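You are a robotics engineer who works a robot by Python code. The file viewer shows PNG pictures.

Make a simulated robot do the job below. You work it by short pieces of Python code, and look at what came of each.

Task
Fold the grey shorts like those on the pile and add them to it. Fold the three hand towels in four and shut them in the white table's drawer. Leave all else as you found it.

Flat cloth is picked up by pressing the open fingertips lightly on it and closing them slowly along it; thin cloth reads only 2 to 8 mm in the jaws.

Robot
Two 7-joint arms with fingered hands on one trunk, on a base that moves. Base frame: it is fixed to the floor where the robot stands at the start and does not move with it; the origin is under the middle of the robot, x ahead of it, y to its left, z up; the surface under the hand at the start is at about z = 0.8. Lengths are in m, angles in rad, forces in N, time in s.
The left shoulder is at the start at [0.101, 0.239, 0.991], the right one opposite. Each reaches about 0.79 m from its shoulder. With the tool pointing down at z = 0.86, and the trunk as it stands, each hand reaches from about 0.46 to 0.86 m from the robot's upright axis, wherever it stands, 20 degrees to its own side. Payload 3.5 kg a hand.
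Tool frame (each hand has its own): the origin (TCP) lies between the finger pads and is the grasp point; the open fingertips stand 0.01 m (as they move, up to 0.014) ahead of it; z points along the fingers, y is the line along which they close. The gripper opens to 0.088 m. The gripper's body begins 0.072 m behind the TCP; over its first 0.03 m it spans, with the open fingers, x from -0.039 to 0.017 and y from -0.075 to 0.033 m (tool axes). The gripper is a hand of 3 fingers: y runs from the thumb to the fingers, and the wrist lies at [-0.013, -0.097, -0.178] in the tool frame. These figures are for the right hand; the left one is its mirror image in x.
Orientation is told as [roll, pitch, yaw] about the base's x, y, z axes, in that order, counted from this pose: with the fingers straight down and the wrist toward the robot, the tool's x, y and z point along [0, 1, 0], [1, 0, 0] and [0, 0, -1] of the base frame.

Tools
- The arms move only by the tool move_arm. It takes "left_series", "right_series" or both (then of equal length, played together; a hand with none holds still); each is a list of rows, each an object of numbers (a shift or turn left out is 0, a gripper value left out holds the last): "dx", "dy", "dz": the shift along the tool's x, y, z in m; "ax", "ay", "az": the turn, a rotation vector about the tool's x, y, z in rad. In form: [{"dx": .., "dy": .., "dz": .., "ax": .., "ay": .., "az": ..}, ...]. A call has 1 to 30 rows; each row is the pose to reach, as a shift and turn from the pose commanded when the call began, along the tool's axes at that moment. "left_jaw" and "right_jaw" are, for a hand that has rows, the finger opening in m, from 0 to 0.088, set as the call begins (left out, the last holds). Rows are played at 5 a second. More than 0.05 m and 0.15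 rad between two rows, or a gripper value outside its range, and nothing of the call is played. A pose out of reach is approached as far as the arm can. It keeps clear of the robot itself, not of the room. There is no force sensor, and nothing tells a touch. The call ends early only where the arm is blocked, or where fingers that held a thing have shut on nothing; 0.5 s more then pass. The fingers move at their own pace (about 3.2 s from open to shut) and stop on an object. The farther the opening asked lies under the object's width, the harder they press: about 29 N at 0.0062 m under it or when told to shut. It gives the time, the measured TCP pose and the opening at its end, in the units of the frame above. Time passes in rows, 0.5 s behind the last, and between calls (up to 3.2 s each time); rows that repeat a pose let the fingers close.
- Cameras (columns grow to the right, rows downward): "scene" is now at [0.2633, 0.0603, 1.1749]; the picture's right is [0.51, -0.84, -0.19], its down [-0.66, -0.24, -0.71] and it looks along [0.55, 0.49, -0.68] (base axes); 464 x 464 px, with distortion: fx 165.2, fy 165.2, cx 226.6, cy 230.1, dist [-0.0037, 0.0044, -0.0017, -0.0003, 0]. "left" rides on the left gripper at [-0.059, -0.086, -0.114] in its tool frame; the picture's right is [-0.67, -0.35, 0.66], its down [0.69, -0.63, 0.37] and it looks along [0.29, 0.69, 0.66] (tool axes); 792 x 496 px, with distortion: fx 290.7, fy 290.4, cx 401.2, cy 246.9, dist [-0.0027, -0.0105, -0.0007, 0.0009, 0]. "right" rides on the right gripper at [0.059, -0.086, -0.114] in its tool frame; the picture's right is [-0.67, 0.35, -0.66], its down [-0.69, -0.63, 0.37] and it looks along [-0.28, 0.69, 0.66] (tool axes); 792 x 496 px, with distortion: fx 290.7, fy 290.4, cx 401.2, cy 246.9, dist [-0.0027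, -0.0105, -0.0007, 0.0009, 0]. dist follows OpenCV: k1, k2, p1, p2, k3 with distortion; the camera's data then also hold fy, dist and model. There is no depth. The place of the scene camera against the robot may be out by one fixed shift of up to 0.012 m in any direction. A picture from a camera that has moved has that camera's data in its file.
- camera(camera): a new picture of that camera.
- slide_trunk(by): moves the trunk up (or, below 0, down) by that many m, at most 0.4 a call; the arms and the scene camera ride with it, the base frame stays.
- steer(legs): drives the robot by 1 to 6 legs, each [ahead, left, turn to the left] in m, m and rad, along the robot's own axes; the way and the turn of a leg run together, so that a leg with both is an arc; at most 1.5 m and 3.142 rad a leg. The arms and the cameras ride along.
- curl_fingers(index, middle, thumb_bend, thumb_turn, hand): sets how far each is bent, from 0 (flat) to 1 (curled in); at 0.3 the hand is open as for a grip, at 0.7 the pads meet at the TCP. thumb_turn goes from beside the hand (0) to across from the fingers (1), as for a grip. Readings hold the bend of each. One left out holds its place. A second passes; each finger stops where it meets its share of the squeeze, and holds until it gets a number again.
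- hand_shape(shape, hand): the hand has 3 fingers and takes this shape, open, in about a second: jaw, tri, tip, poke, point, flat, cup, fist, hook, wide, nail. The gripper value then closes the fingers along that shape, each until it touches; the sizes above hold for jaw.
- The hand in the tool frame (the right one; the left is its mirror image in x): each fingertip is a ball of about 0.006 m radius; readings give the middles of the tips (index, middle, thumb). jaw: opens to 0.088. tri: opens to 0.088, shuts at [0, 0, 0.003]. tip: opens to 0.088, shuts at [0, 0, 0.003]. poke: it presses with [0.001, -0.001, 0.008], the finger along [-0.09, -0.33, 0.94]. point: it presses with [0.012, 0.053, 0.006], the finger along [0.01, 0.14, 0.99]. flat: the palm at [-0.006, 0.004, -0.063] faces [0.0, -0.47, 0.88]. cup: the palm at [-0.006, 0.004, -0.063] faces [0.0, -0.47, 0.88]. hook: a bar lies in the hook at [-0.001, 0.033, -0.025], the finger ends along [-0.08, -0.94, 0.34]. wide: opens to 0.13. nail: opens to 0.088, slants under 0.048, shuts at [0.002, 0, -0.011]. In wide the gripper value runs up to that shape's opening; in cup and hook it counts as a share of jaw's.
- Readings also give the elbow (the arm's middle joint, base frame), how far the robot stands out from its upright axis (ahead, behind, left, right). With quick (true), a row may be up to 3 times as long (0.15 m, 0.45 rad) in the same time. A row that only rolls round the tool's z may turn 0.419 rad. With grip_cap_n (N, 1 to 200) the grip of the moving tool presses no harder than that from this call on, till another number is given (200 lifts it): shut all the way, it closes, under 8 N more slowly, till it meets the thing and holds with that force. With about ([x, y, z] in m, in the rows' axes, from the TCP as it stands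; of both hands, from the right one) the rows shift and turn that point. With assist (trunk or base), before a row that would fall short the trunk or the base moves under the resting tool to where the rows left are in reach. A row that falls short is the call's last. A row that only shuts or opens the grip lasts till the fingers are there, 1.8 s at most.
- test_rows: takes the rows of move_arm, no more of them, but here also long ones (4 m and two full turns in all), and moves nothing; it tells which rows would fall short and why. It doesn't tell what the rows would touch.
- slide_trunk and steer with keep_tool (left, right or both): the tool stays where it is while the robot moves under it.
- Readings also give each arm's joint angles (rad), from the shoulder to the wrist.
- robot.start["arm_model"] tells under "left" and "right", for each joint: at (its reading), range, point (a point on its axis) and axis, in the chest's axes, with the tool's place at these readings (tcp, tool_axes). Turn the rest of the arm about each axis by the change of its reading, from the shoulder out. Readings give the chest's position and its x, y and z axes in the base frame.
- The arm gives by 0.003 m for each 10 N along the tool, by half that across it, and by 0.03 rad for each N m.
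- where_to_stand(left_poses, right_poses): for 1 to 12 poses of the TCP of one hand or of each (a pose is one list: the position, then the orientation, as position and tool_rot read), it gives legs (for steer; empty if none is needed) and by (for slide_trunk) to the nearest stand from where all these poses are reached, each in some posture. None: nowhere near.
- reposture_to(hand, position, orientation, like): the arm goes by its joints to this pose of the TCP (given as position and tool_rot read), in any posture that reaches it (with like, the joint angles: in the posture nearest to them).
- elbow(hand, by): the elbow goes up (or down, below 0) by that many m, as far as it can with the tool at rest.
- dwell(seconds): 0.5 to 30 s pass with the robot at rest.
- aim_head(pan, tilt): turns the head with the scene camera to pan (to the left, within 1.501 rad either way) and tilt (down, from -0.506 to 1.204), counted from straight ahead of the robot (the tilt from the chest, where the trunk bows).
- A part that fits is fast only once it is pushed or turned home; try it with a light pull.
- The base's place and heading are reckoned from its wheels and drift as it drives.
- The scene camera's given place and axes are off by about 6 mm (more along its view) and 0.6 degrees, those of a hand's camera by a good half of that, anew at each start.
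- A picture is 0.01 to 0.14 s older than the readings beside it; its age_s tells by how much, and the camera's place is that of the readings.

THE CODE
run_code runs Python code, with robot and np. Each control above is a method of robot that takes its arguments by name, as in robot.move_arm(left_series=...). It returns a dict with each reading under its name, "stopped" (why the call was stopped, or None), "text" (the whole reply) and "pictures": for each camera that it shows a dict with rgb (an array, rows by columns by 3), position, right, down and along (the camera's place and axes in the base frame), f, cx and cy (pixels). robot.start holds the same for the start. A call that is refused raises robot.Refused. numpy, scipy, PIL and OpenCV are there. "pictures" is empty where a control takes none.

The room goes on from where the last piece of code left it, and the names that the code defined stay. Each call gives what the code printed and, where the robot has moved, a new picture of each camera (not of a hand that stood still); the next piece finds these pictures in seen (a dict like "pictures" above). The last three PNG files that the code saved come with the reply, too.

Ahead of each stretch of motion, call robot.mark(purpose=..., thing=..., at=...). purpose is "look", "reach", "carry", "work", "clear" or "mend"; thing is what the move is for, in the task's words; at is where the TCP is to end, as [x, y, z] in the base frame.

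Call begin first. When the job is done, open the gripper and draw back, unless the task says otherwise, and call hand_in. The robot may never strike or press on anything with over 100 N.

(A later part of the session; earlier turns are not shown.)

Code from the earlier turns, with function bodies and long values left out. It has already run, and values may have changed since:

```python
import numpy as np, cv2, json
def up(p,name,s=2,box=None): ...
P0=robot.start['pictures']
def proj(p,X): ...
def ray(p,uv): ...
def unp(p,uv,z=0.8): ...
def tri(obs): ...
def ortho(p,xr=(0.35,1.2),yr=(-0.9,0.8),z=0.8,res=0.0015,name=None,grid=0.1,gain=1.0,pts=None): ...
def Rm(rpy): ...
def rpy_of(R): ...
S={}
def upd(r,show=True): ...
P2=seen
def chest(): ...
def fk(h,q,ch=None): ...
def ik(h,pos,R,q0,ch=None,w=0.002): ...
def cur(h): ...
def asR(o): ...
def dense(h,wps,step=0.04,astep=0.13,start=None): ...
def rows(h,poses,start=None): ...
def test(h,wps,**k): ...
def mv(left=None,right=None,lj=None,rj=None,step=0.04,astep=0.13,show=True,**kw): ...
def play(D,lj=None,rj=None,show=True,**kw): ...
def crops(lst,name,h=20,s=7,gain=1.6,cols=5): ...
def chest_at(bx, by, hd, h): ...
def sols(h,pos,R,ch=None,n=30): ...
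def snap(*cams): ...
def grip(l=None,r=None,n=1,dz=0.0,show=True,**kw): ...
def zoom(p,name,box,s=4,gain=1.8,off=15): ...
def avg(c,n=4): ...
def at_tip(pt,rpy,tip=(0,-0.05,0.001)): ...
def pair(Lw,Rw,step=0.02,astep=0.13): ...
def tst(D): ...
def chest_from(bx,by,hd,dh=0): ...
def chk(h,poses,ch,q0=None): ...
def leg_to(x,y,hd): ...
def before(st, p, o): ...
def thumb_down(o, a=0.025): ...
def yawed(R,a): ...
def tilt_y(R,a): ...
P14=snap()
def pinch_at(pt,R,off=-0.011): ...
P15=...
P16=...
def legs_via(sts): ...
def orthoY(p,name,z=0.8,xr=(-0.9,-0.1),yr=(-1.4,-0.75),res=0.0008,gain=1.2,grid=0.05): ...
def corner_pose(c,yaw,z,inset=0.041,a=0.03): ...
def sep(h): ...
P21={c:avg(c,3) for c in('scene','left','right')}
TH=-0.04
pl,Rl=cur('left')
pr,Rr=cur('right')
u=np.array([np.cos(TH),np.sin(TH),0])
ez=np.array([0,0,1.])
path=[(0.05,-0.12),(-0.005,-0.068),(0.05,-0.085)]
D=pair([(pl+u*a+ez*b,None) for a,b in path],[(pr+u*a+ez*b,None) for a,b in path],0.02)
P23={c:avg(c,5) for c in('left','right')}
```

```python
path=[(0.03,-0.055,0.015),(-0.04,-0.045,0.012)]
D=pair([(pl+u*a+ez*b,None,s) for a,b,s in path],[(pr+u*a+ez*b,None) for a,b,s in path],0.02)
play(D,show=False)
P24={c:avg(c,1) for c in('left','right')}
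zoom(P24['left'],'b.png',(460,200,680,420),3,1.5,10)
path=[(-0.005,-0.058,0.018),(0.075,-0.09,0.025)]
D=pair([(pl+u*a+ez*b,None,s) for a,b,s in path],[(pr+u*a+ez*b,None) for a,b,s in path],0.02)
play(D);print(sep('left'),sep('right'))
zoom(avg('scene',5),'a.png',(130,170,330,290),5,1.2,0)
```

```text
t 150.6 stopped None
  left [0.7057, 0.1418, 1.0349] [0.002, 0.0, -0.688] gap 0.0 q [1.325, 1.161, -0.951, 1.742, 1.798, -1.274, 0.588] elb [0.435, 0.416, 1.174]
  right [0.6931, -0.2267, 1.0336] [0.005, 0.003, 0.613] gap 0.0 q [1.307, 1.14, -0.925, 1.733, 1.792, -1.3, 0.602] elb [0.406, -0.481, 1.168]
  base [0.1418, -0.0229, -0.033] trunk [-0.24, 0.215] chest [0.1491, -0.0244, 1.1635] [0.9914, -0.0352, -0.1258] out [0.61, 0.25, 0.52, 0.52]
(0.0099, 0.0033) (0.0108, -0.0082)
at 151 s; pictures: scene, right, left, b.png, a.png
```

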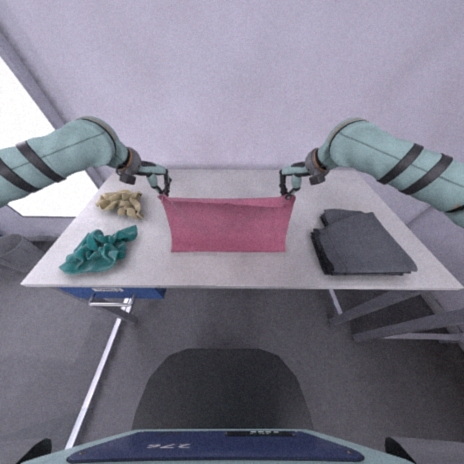

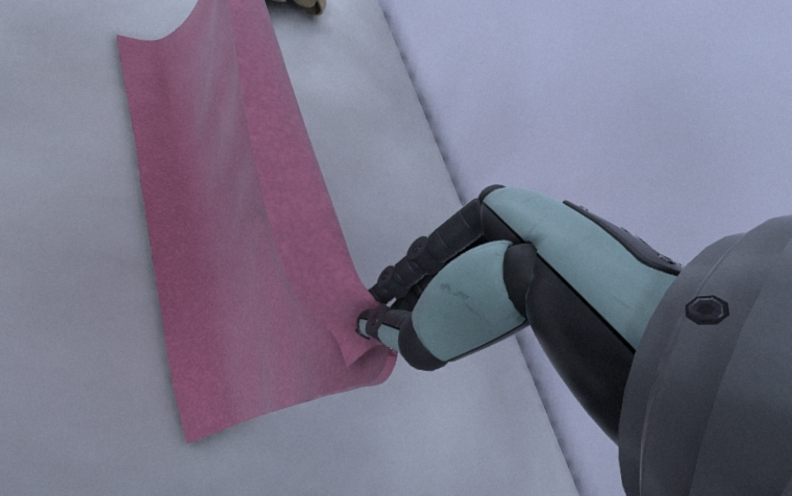

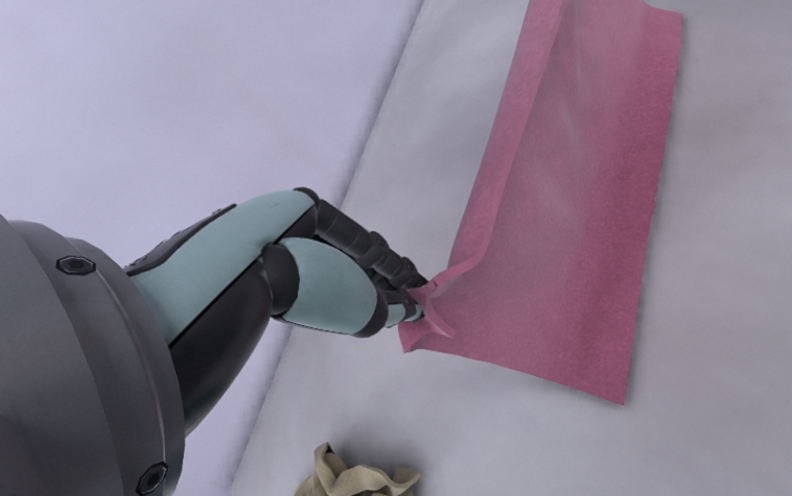

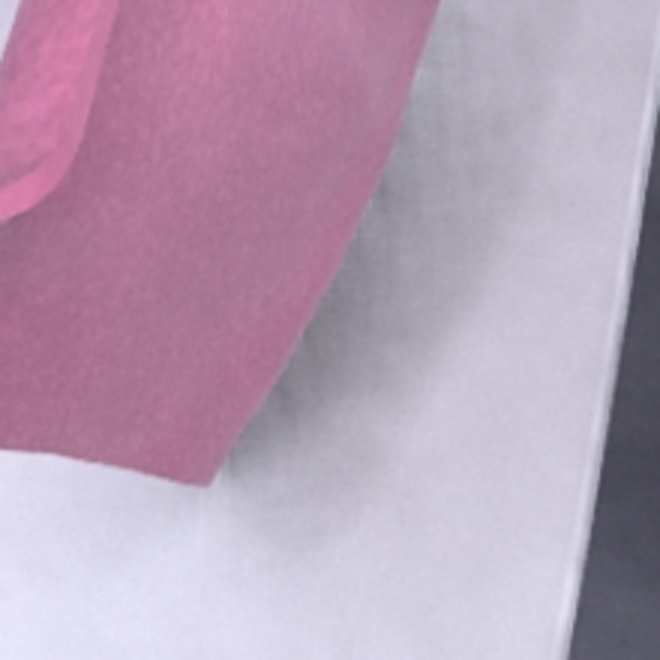

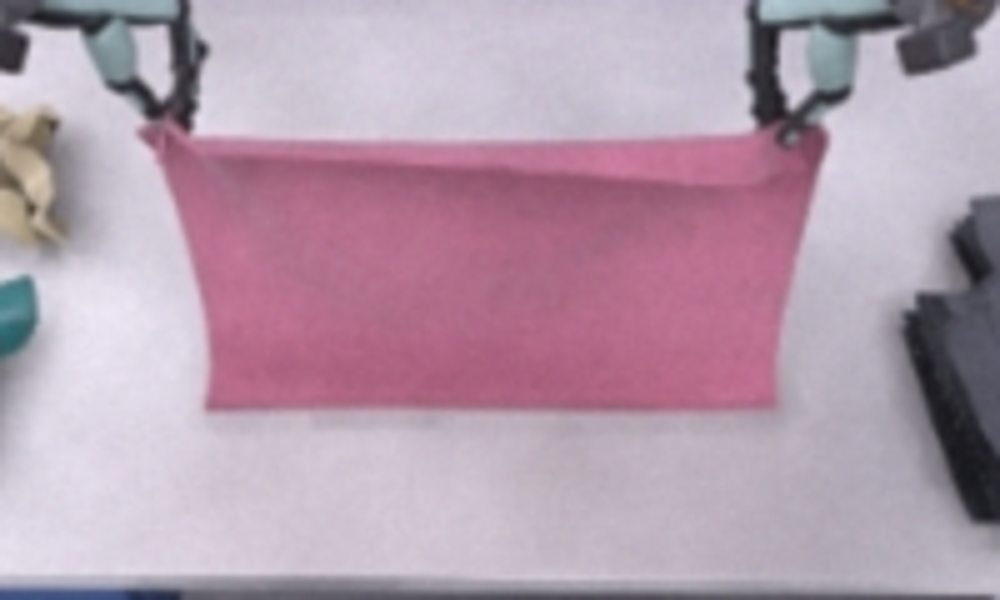

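```python
P25=seen
bl=unp(P25['left'],[(625,404)],0.803)[0];br=unp(P25['right'],[(186,443)],0.803)[0]
print(bl,br,tri([(P25['left'],(625,404)),(P25['right'],(117,35))]),tri([(P25['left'],(682,14)),(P25['right'],(186,443))]))
print(unp(P25['scene'],[(171.3,251.7),(285,251.2)],0.803))
robot.mark(purpose='work',thing='pink hand towel',at=[0.8,0.14,0.93])
path=[(0.125,-0.14),(0.175,-0.20)]
D=pair([(pl+u*a+ez*b,None) for a,b in path],[(pr+u*a+ez*b,None) for a,b in path],0.02)
play(D)
p=avg('scene',4);ortho(p,xr=(0.5,0.9),yr=(-0.35,0.3),z=0.804,res=0.0008,name='a.png',gain=1.1,grid=0.05)
```

```text
[0.641  0.1668 0.803 ] [ 0.6236 -0.2787  0.803 ] (array([0.6378, 0.1667, 0.8056]), [0.0028, 0.0028]) (array([ 0.6251, -0.2778,  0.8098]), [0.0021, 0.0021])
[[ 0.6436  0.1731  0.803 ]
 [ 0.6296 -0.2703  0.803 ]]
t 153.2 stopped None
  left [0.8048, 0.1381, 0.9242] [0.002, 0.0, -0.688] gap 0.0 q [1.251, 0.808, -0.963, 1.152, 1.698, -1.105, 0.162] elb [0.479, 0.342, 1.108]
  right [0.7939, -0.2307, 0.9246] [0.005, 0.003, 0.613] gap 0.0 q [1.248, 0.787, -0.935, 1.129, 1.691, -1.129, 0.162] elb [0.454, -0.408, 1.105]
  base [0.1418, -0.0229, -0.033] trunk [-0.24, 0.215] chest [0.1498, -0.0244, 1.1635] [0.9914, -0.0352, -0.1263] out [0.71, 0.25, 0.45, 0.44]
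at 153 s; pictures: scene, right, left, a.png
```

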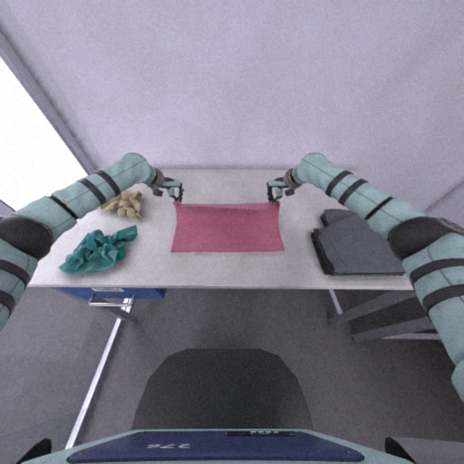

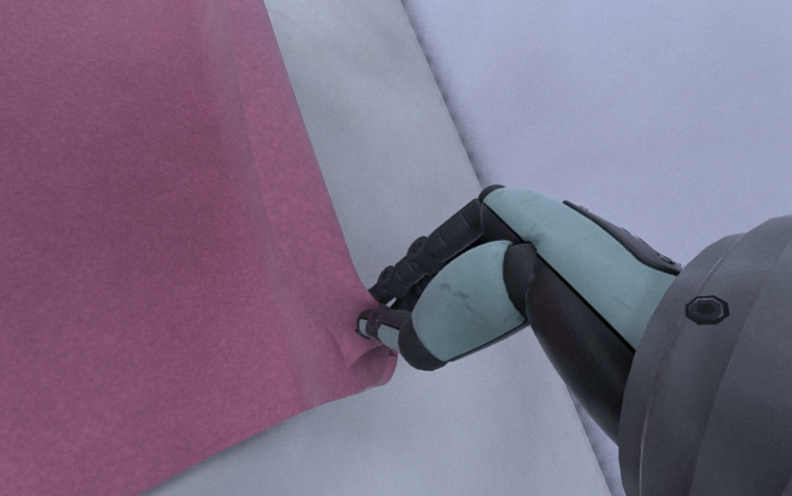

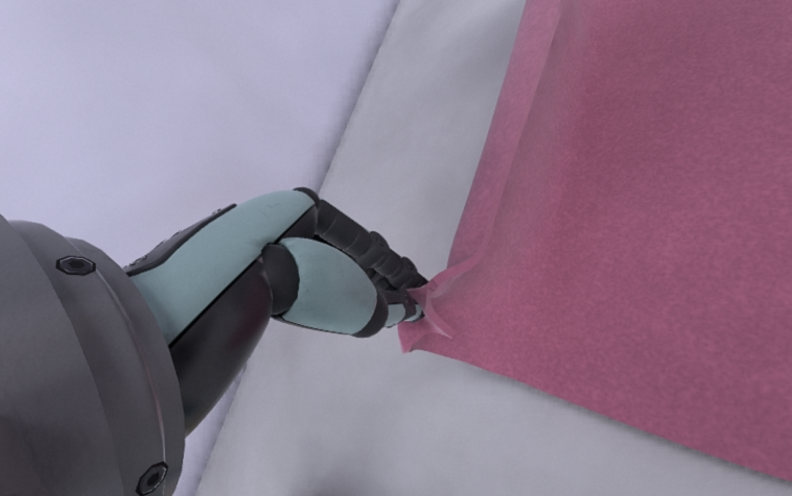

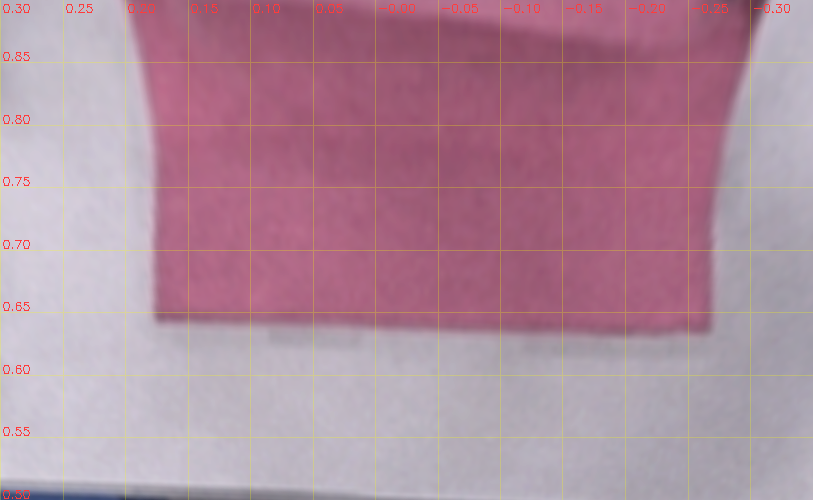

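```python
robot.mark(purpose='work',thing='pink hand towel',at=[0.684,0.141,0.842])
D=pair([([0.772,0.138,0.912],None),([0.722,0.139,0.88],None),([0.686,0.14,0.842],None)],[([0.765,-0.231,0.912],None),([0.717,-0.23,0.88],None),([0.684,-0.229,0.842],None)],0.015)
play(D)
p=avg('scene',4);ortho(p,xr=(0.5,0.9),yr=(-0.35,0.3),z=0.808,res=0.0008,name='a.png',gain=1.1,grid=0.05)
```

```text
t 156.2 stopped None
  left [0.6863, 0.1403, 0.8421] [0.002, 0.0, -0.686] gap 0.0 q [0.967, 1.016, -1.033, 1.705, 1.319, -0.925, 0.525] elb [0.417, 0.412, 1.073]
  right [0.6842, -0.229, 0.8423] [0.004, 0.003, 0.613] gap 0.0 q [0.948, 0.977, -0.976, 1.648, 1.358, -0.962, 0.468] elb [0.388, -0.473, 1.064]
  base [0.1418, -0.0229, -0.033] trunk [-0.24, 0.215] chest [0.149, -0.0244, 1.1638] [0.9915, -0.0352, -0.1254] out [0.59, 0.25, 0.52, 0.51]
at 156 s; pictures: scene, right, left, a.png
```

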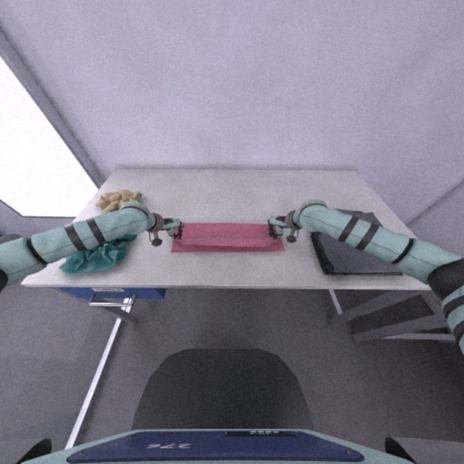

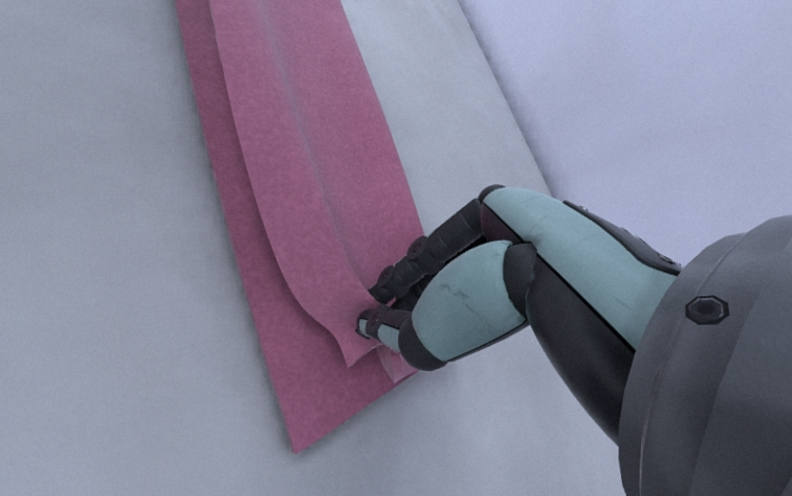

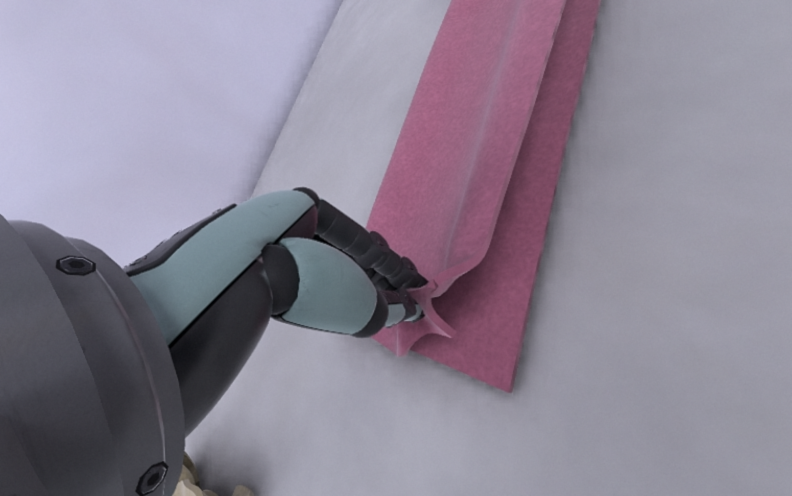

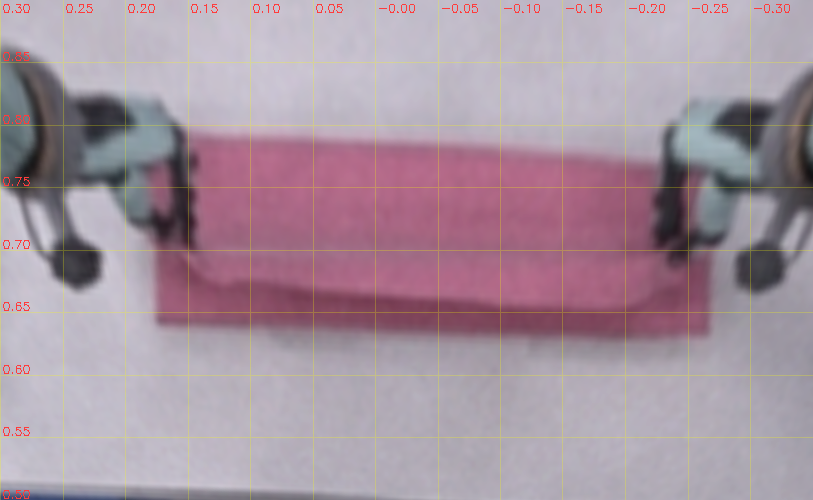

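```python
play(pair([([0.686,0.14,0.835],None)],[([0.692,-0.229,0.835],None)],0.006),show=False)
robot.mark(purpose='clear',thing='pink hand towel',at=[0.68,0.15,0.9])
grip(0.04,0.045,n=7,show=False)
play(pair([([0.68,0.15,0.895],None)],[([0.686,-0.235,0.895],None)],0.02),0.06,0.088)
P26={c:avg(c,3) for c in('scene','left','right')}
for c,n in zip(P26,'abc'): ortho(P26[c],xr=(0.5,0.9),yr=(-0.35,0.3),z=0.808,res=0.0008,name=n+'.png',gain=1.1,grid=0.05)
```

```text
t 161.6 stopped None
  left [0.6797, 0.1503, 0.895] [0.002, 0.0, -0.688] gap 0.0614 q [1.028, 1.119, -1.002, 1.808, 1.438, -1.005, 0.564] elb [0.412, 0.429, 1.105]
  right [0.6855, -0.235, 0.8946] [0.004, 0.004, 0.614] gap 0.0817 q [1.021, 1.052, -0.949, 1.714, 1.477, -1.051, 0.501] elb [0.389, -0.483, 1.093]
  base [0.1418, -0.0229, -0.033] trunk [-0.24, 0.215] chest [0.1489, -0.0243, 1.1637] [0.9915, -0.0352, -0.1254] out [0.62, 0.25, 0.53, 0.52]
at 162 s; pictures: scene, right, left, a.png, b.png, c.png
```

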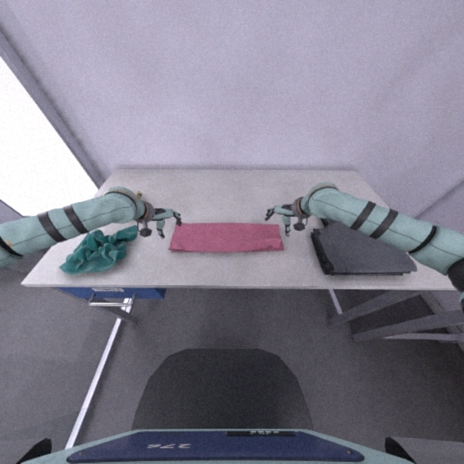

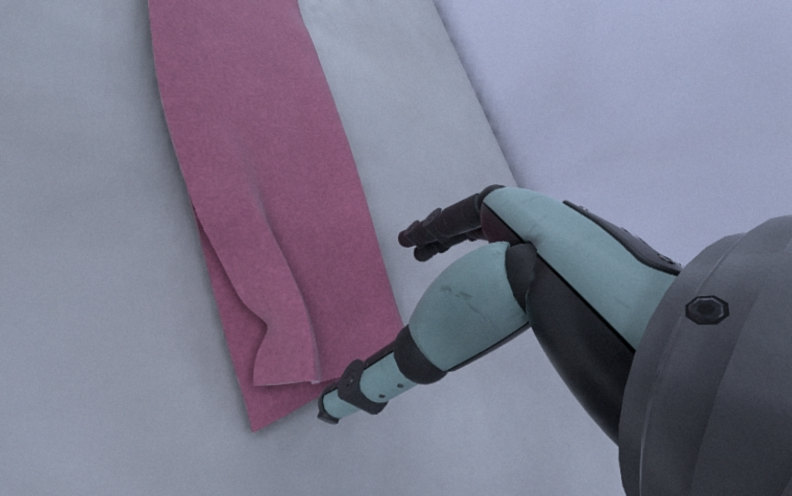

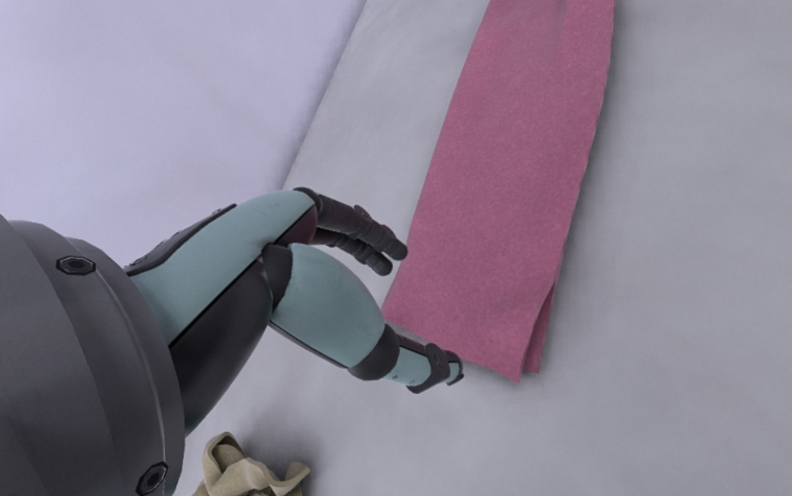

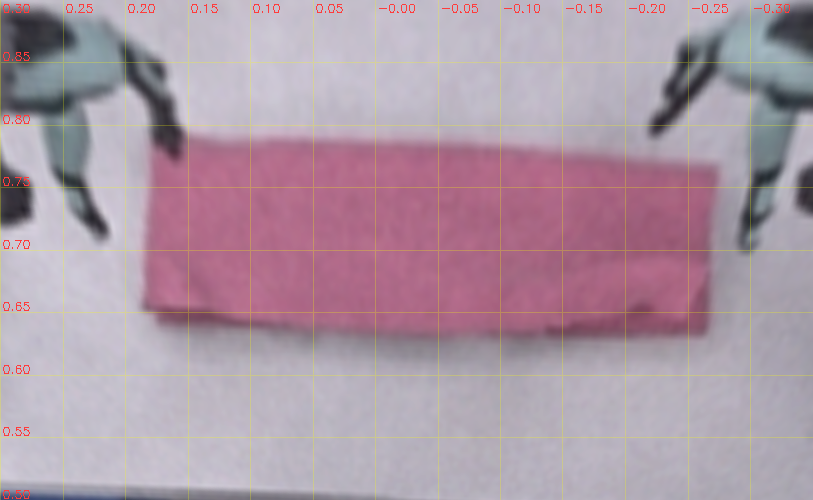

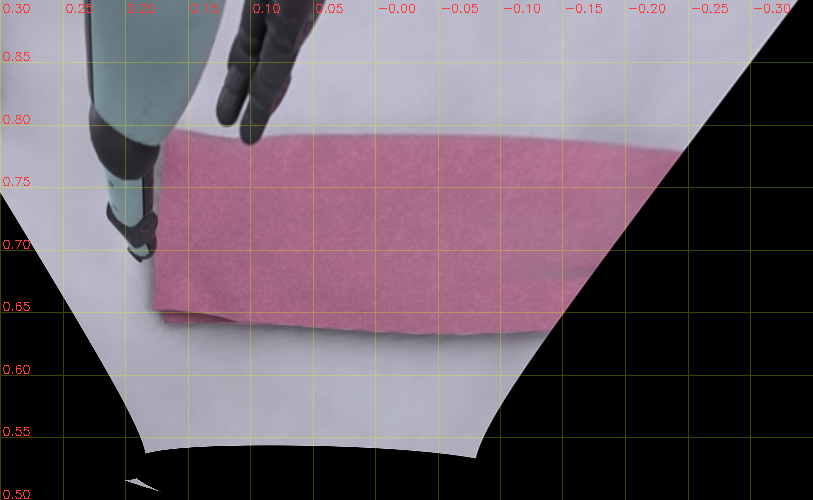

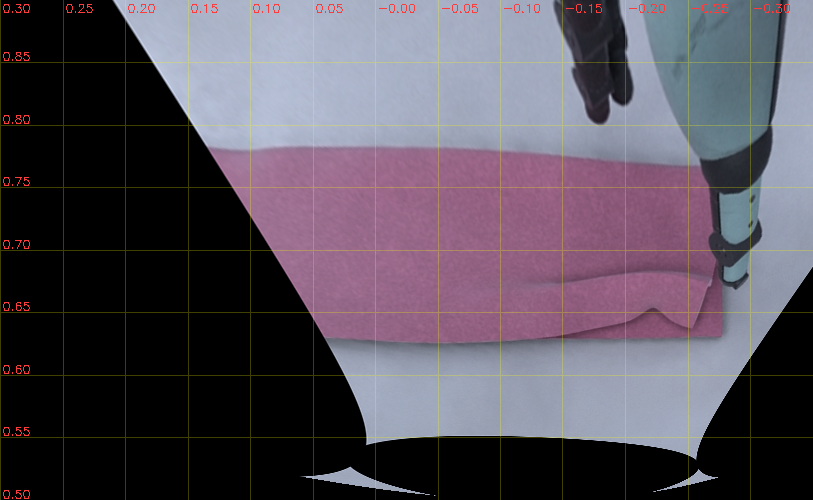

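```python
a,b=P0['left'],P2['left']
L=[(a,(418,223)),(b,(519,290)),(a,(530,119)),(b,(594,235)),(a,(408,207)),(b,(508,278)),(a,(510,109)),(b,(578,221)),(a,(599,72)),(b,(634,198)),(a,(384,268)),(b,(481,311))]
crops(L,'a.png',cols=4,gain=1.6)
for i in range(0,12,2):print(i,tri(L[i:i+2]))
print('now',tri([(P21['right'],(36,58)),(P21['scene'],(126,305))]))
s=P26['scene'];zoom(s,'b.png',(10,260,190,330),6,1.5,0)
print(unp(s,[(21.5,284.5)],0.8),unp(P0['scene'],[(160,216)],0.8),unp(P2['left'],[(409.5,317)],0.8))
```

```text
0 (array([0.4965, 0.467 , 0.7002]), [0.0021, 0.0021])
2 (array([0.4921, 0.3092, 0.6931]), [0.0001, 0.0001])
4 (array([0.5291, 0.4669, 0.7013]), [0.001, 0.001])
6 (array([0.5354, 0.3055, 0.6853]), [0.0006, 0.0006])
8 (array([0.5252, 0.2071, 0.6353]), [0.0003, 0.0003])
10 (array([0.5375, 0.564 , 0.6487]), [0.0024, 0.0024])
now (array([0.4805, 0.3466, 0.6707]), [0.0104, 0.0104])
[[0.5316 0.6574 0.8   ]] [[0.5392 0.6419 0.8   ]] [[0.5458 0.6448 0.8   ]]
at 162 s; pictures: a.png, b.png
```

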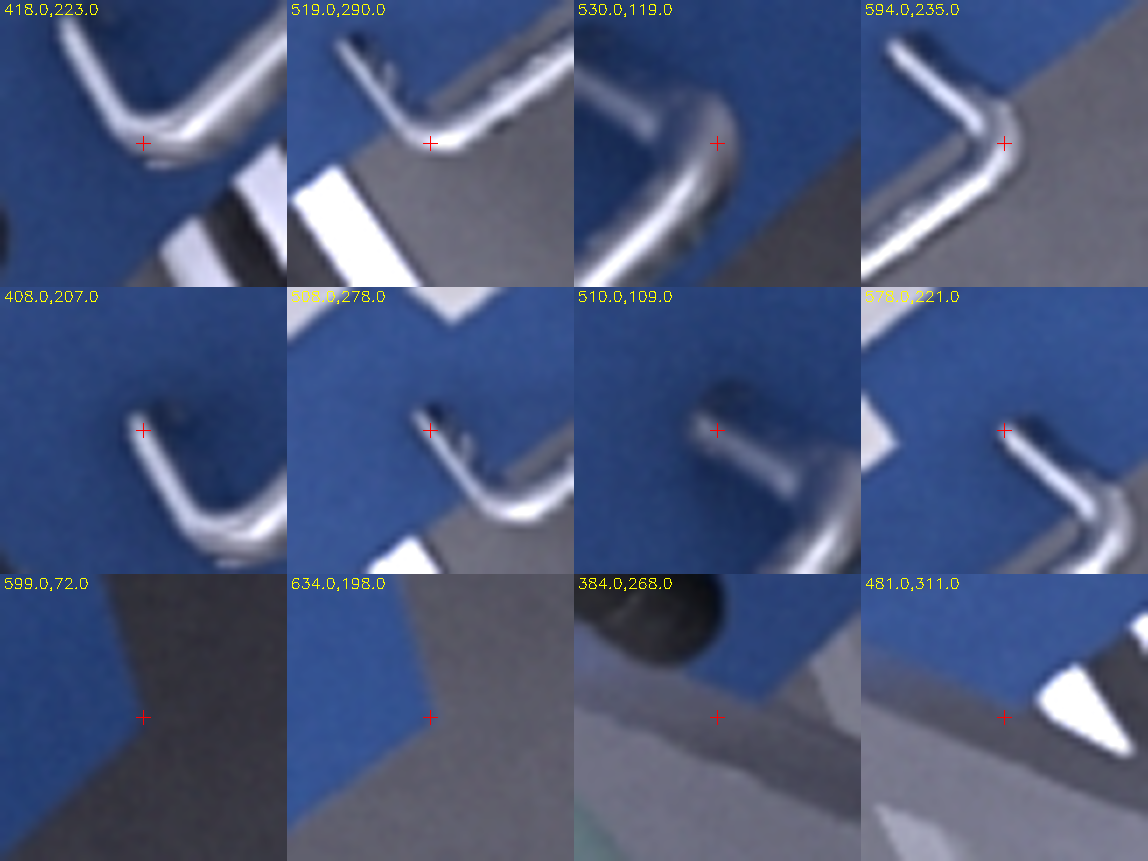

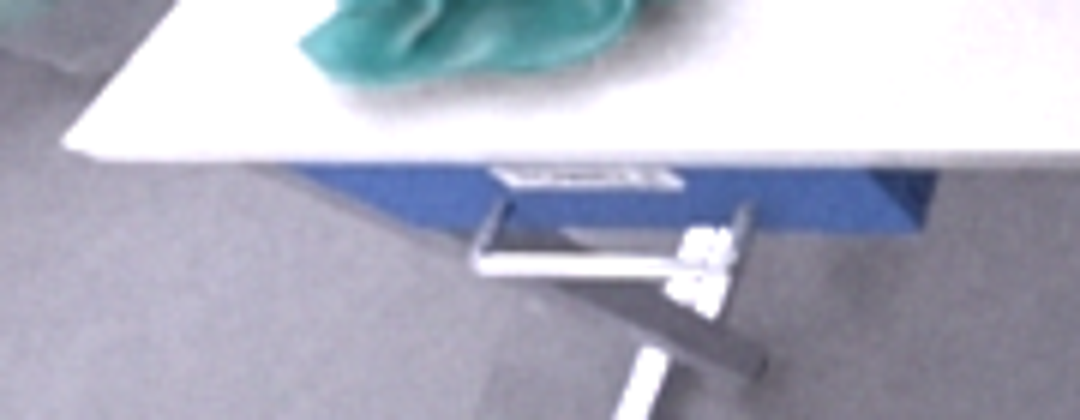

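```python
def torob(X,b): 
    c,s=np.cos(b[2]),np.sin(b[2]);d=np.array(X[:2])-b[:2];return np.round([c*d[0]+s*d[1],-s*d[0]+c*d[1],X[2]],3)
b=np.array([0.1902,-0.4864,-0.382])
for u1,u2 in(((308,68),(321,108)),((290,78),(311,119)),((246,130),(295,143))):
    X,e=tri([(P15['right'],u1),(P16['right'],u2)]);print(torob(X,b),e)
X,e=tri([(P14['right'],(108,372)),(P16['right'],(186,300))]);print('base',torob(X,b),e)
up(P14['right'],'a.png',3,(0,180,160,480));up(P16['right'],'b.png',2,(0,0,360,440))
# plan view silhouettes of the column for several heights
for z in(0.5,0.7,0.9): print(z,[torob(x,np.array(S['robot x, y, heading'])).tolist() for x in unp(P26['scene'],[(134,420),(148,380),(180,350)],z)])
```

```text
[0.164 0.12  0.898] [0.0012, 0.0012]
[0.165 0.113 0.88 ] [0.0011, 0.0011]
[0.121 0.177 0.789] [0.0074, 0.0074]
base [0.168 0.175 0.249] [0.0076, 0.0076]
0.5 [[0.01, 0.315, 0.5], [0.11, 0.299, 0.5], [0.202, 0.193, 0.5]]
0.7 [[0.042, 0.241, 0.7], [0.119, 0.228, 0.7], [0.19, 0.147, 0.7]]
0.9 [[0.075, 0.167, 0.9], [0.128, 0.158, 0.9], [0.177, 0.102, 0.9]]
at 162 s; pictures: a.png, b.png
```

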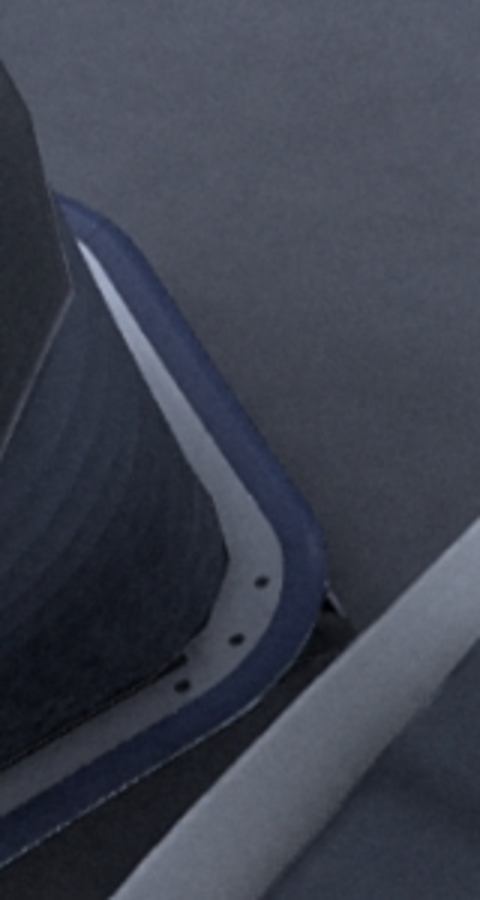

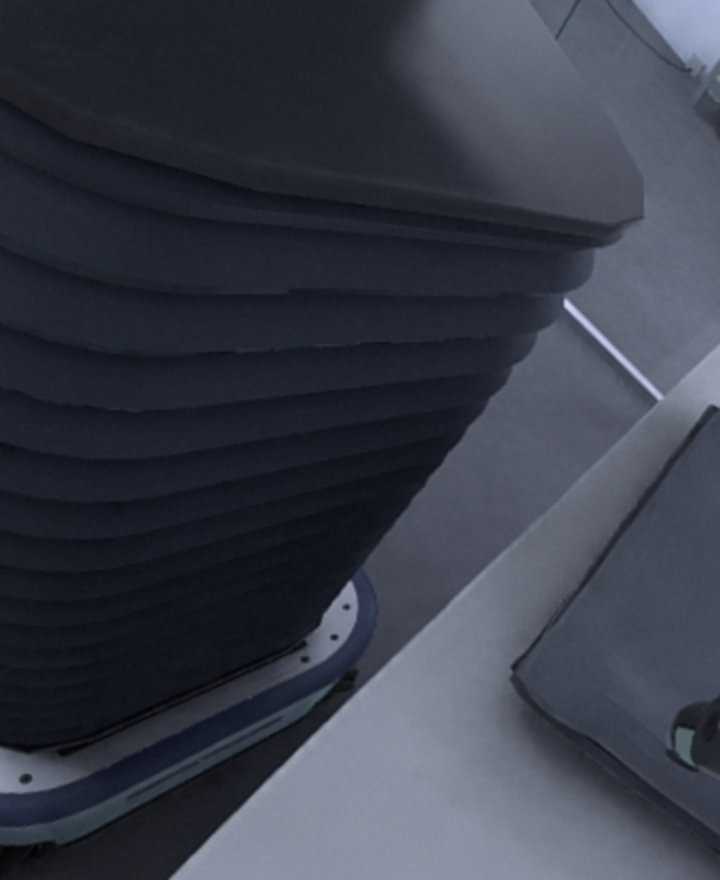

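```python
hb=np.array([0.488,0.40,0.697]);oh=Rm([0,-1.0,TH])
robot.mark(purpose='reach',thing="white table's drawer",at=hb.tolist())
W=[([0.56,0.29,0.91],[0,-0.25,-0.4]),([0.45,0.39,0.85],[0,-0.6,-0.15]),(hb-0.06*oh[:,2],oh)]
D={'left':dense('left',W,0.04)}
chk('left',[W[-1],(hb,oh),(hb-0.15*u,oh),(hb-0.3*u,oh)],chest())
if tst(D):
    play(D,lj=0.034)
```

```text
left [0.438 0.402 0.729] err 0.027 0.13 marg 0.05 [-0.44  0.98 -0.56  1.71 -1.56 -1.15  2.95] elb [0.09 0.46 1.01]
  left [0.488 0.4   0.697] err 0.028 0.14 marg 0.05 [-0.26  0.91 -0.61  1.55 -1.57 -1.09  2.95] elb [0.13 0.44 0.97]
  left [0.338 0.406 0.697] err 0.046 0.22 marg 0.05 [-0.57  0.96 -0.66  1.7  -1.57 -1.33  2.95] elb [0.06 0.45 1.02]
  left [0.188 0.412 0.697] err 0.075 0.34 marg 0.05 [-0.78  0.97 -0.79  1.7  -1.57 -1.58  2.95] elb [0.01 0.44 1.06]
t 165.8 stopped None
  left [0.4378, 0.4012, 0.7295] [0.004, -1.002, -0.042] gap 0.0329 q [-0.424, 0.091, 0.52, 1.501, -0.916, 1.037, 0.613] elb [0.053, 0.256, 0.894]
  right [0.6859, -0.235, 0.8948] [0.005, 0.004, 0.614] gap 0.0817 q [1.025, 1.049, -0.949, 1.705, 1.482, -1.052, 0.496] elb [0.39, -0.482, 1.093]
  base [0.1418, -0.0229, -0.033] trunk [-0.24, 0.215] chest [0.1475, -0.0243, 1.1635] [0.9916, -0.0352, -0.1245] out [0.62, 0.25, 0.51, 0.52]
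at 166 s; pictures: scene, left
```

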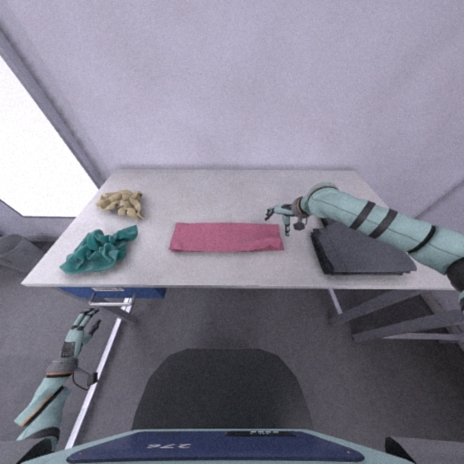

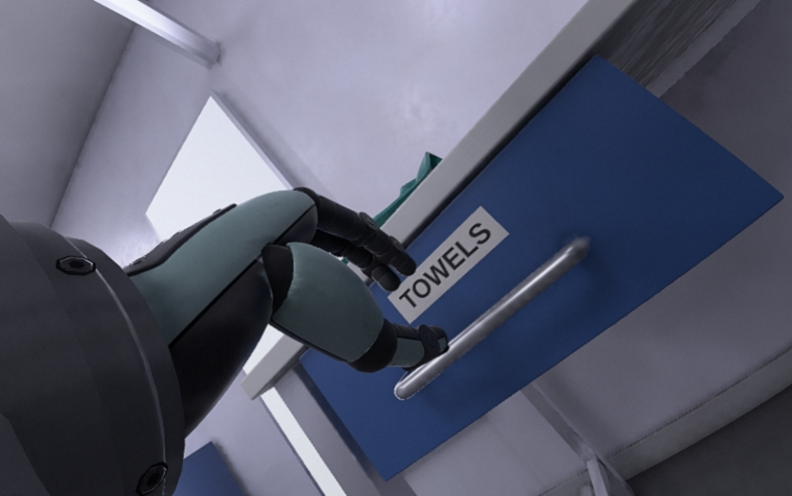

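```python
P27=seen
e1=tri([(P27['left'],(403,390)),(P26['scene'],(90,304))]);e2=tri([(P27['left'],(575,252)),(P26['scene'],(132,305))]);print(e1,e2)
def unpx(p,uv,x0,y0=0.4):
    d=ray(p,uv);n=u;t=((np.array([x0,y0,0])-p['position'])@n)/(d@n);return (p['position']+d*t[:,None]).round(4)
for x0 in(0.48,0.488,0.496):print(x0,unpx(P27['left'],[(403,390),(575,252)],x0).tolist(),unpx(P27['left'],[(597,55),(784,198),(387,481)],x0+0.04).tolist())
D={'left':dense('left',[(hb+0.006*oh[:,2],oh),(hb+0.006*oh[:,2]-0.3*u,oh)],0.03)}
print(tst(D))
```

```text
(array([0.4925, 0.4767, 0.6921]), [0.0032, 0.0032]) (array([0.4835, 0.3239, 0.6898]), [0.0017, 0.0017])
0.48 [[0.4827, 0.4674, 0.6922], [0.477, 0.3262, 0.6917]] [[0.513, 0.2242, 0.7705], [0.5129, 0.2238, 0.6362], [0.5265, 0.5629, 0.6357]]
0.488 [[0.4909, 0.4725, 0.6911], [0.485, 0.3252, 0.6905]] [[0.5208, 0.2198, 0.7723], [0.5208, 0.2193, 0.6332], [0.5348, 0.5705, 0.6327]]
0.496 [[0.4991, 0.4776, 0.6899], [0.493, 0.3242, 0.6893]] [[0.5286, 0.2153, 0.7741], [0.5286, 0.2149, 0.6303], [0.5431, 0.5781, 0.6297]]
True
at 168 s; pictures: scene
```

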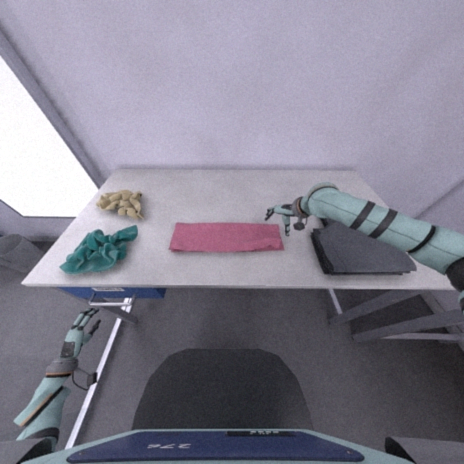

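```python
hb=np.array([0.487,0.399,0.691])
mv(left=[(hb-0.025*oh[:,2],oh,0.02),(hb+0.006*oh[:,2],oh,0.01)],show=False)
zoom(avg('left',2),'a.png',(280,170,620,430),3,1.5)
grip(l=0,n=7);print(sep('left'),S['left_fingertips'])
```

```text
t 174.8 stopped None
  left [0.4951, 0.3985, 0.6846] [0.002, -0.995, -0.044] gap 0.0014 q [-0.22, 0.131, 0.511, 1.236, -0.913, 1.063, 0.492] elb [0.115, 0.27, 0.873]
  right [0.6866, -0.2346, 0.8945] [0.005, 0.005, 0.614] gap 0.0817 q [1.023, 1.052, -0.949, 1.712, 1.48, -1.052, 0.501] elb [0.39, -0.483, 1.093]
  base [0.1418, -0.0229, -0.033] trunk [-0.24, 0.215] chest [0.1499, -0.0236, 1.1634] [0.9913, -0.0353, -0.1266] out [0.62, 0.25, 0.51, 0.52]
(0.0087, -0.0001) [[-0.0056, 0.0048, 0.0027], [0.0098, 0.0036, 0.0019], [0.0002, -0.0045, 0.0015]]
at 175 s; pictures: scene, left, a.png
```

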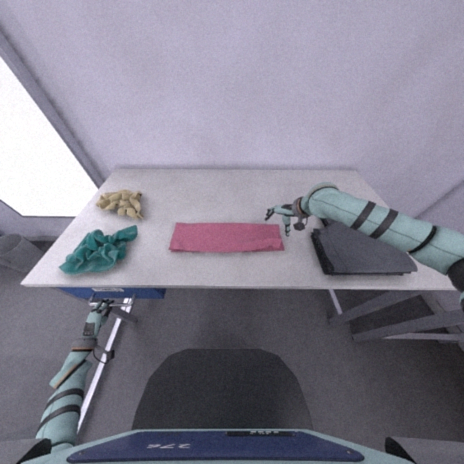

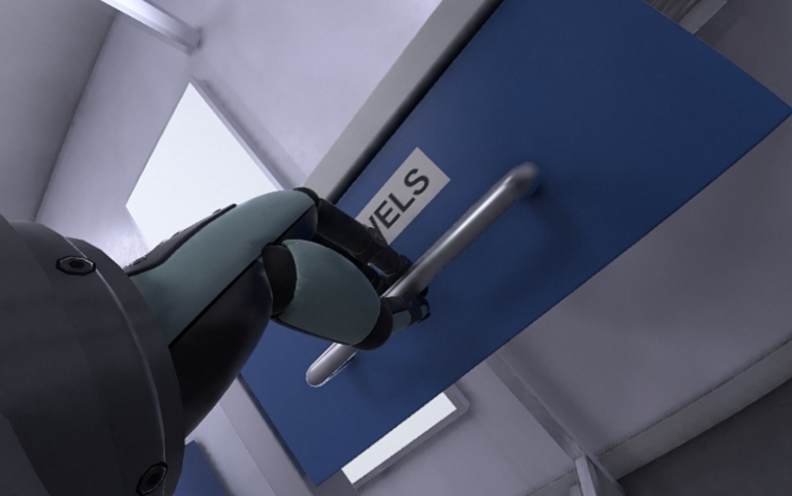

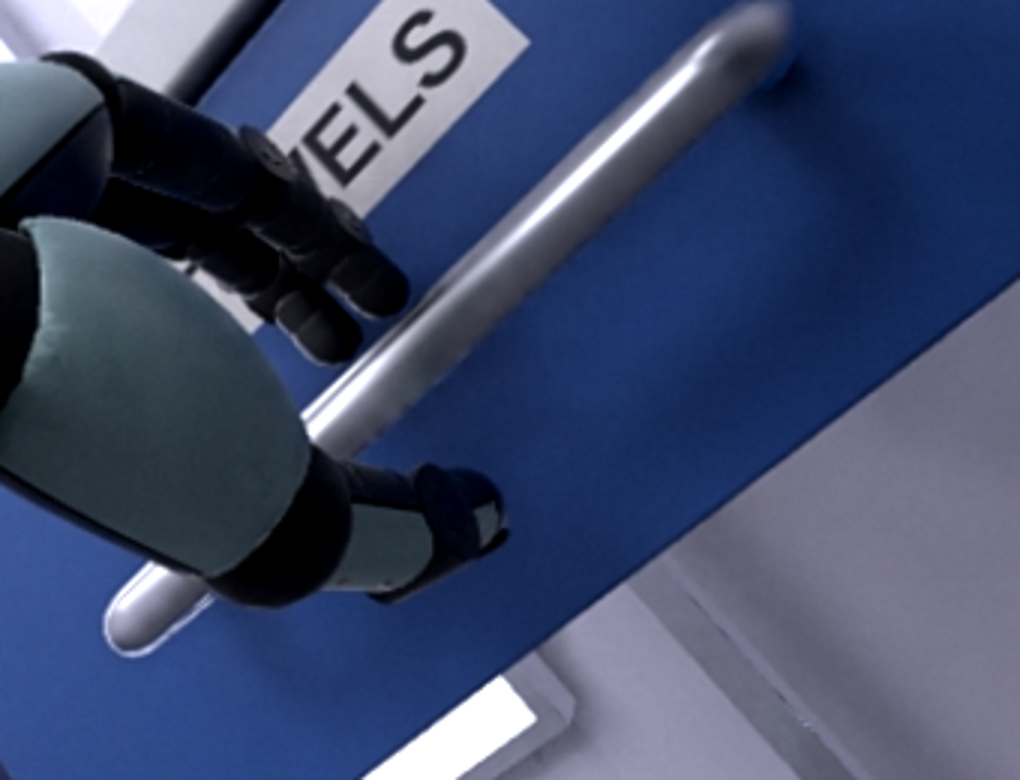

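```python
TH=-0.05;u=np.array([np.cos(TH),np.sin(TH),0]);v=np.array([-np.sin(TH),np.cos(TH),0])
h0,_=cur('left')
robot.mark(purpose='work',thing="white table's drawer",at=(h0-0.28*u).tolist())
mv(left=[(h0-0.02*u,None,0.007),(h0-0.2*u,None,0.018)]);print(sep('left'))
```

```text
t 177.8 stopped None
  left [0.2958, 0.4071, 0.6842] [0.0, -0.997, -0.042] gap 0.0014 q [-0.567, 0.105, 0.552, 1.19, -0.937, 1.531, 0.267] elb [0.014, 0.257, 0.918]
  right [0.686, -0.2346, 0.8946] [0.004, 0.005, 0.613] gap 0.0817 q [1.023, 1.049, -0.949, 1.705, 1.48, -1.051, 0.496] elb [0.39, -0.482, 1.093]
  base [0.1418, -0.0229, -0.033] trunk [-0.24, 0.215] chest [0.1482, -0.0238, 1.1639] [0.9916, -0.0353, -0.1247] out [0.62, 0.25, 0.5, 0.52]
(0.008, 0.0002)
at 178 s; pictures: scene, left
```

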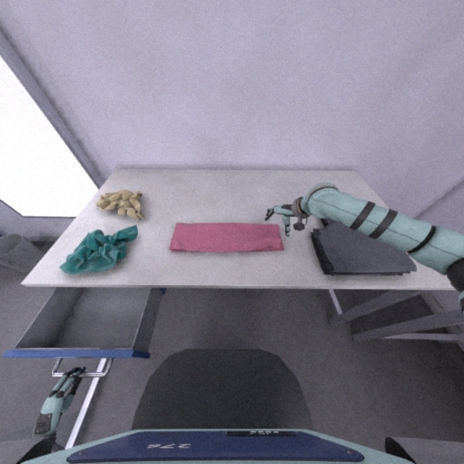

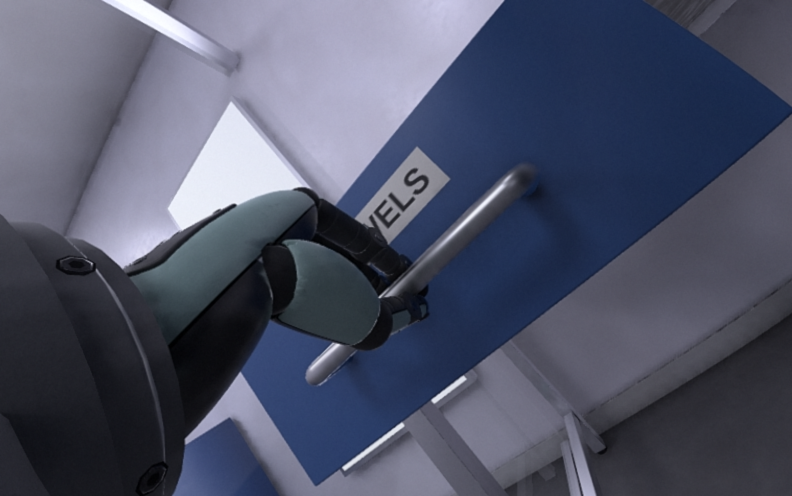

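```python
d=0.2
for i in range(6):
    p,R=cur('left');stp=0.04 if i==0 else 0.013
    mv(left=[(p-stp*u,None,0.013)],show=False)
    got=(p-cur('left')[0])@u;d=(h0-cur('left')[0])@u
    print(round(d,4),round(got,4),sep('left'),S['stopped'])
    if got<stp-0.003 or S['stopped'] or sep('left')[0]>0.011: break
upd({})
zoom(avg('scene',4),'a.png',(0,260,200,440),5,1.6,0)
```

```text
0.2387 0.0392 (0.0076, 0.0) None
0.2518 0.0131 (0.0071, -0.0003) None
0.2657 0.0139 (0.0071, -0.0003) None
0.2779 0.0121 (0.0071, -0.0003) None
0.2913 0.0134 (0.0071, -0.0003) None
0.3043 0.013 (0.0071, -0.0003) None
t 184.3 stopped None
  left [0.1911, 0.4118, 0.6841] [-0.002, -0.997, -0.04] gap 0.0016 q [-0.661, 0.182, 0.51, 0.939, -0.974, 1.904, 0.01] elb [-0.01, 0.274, 0.94]
  right [0.6859, -0.235, 0.8947] [0.004, 0.004, 0.613] gap 0.0817 q [1.023, 1.047, -0.949, 1.705, 1.48, -1.051, 0.496] elb [0.39, -0.482, 1.093]
  base [0.1418, -0.0229, -0.033] trunk [-0.24, 0.215] chest [0.1476, -0.0242, 1.1639] [0.9916, -0.0353, -0.1242] out [0.62, 0.25, 0.5, 0.52]
at 185 s; pictures: scene, left, a.png
```

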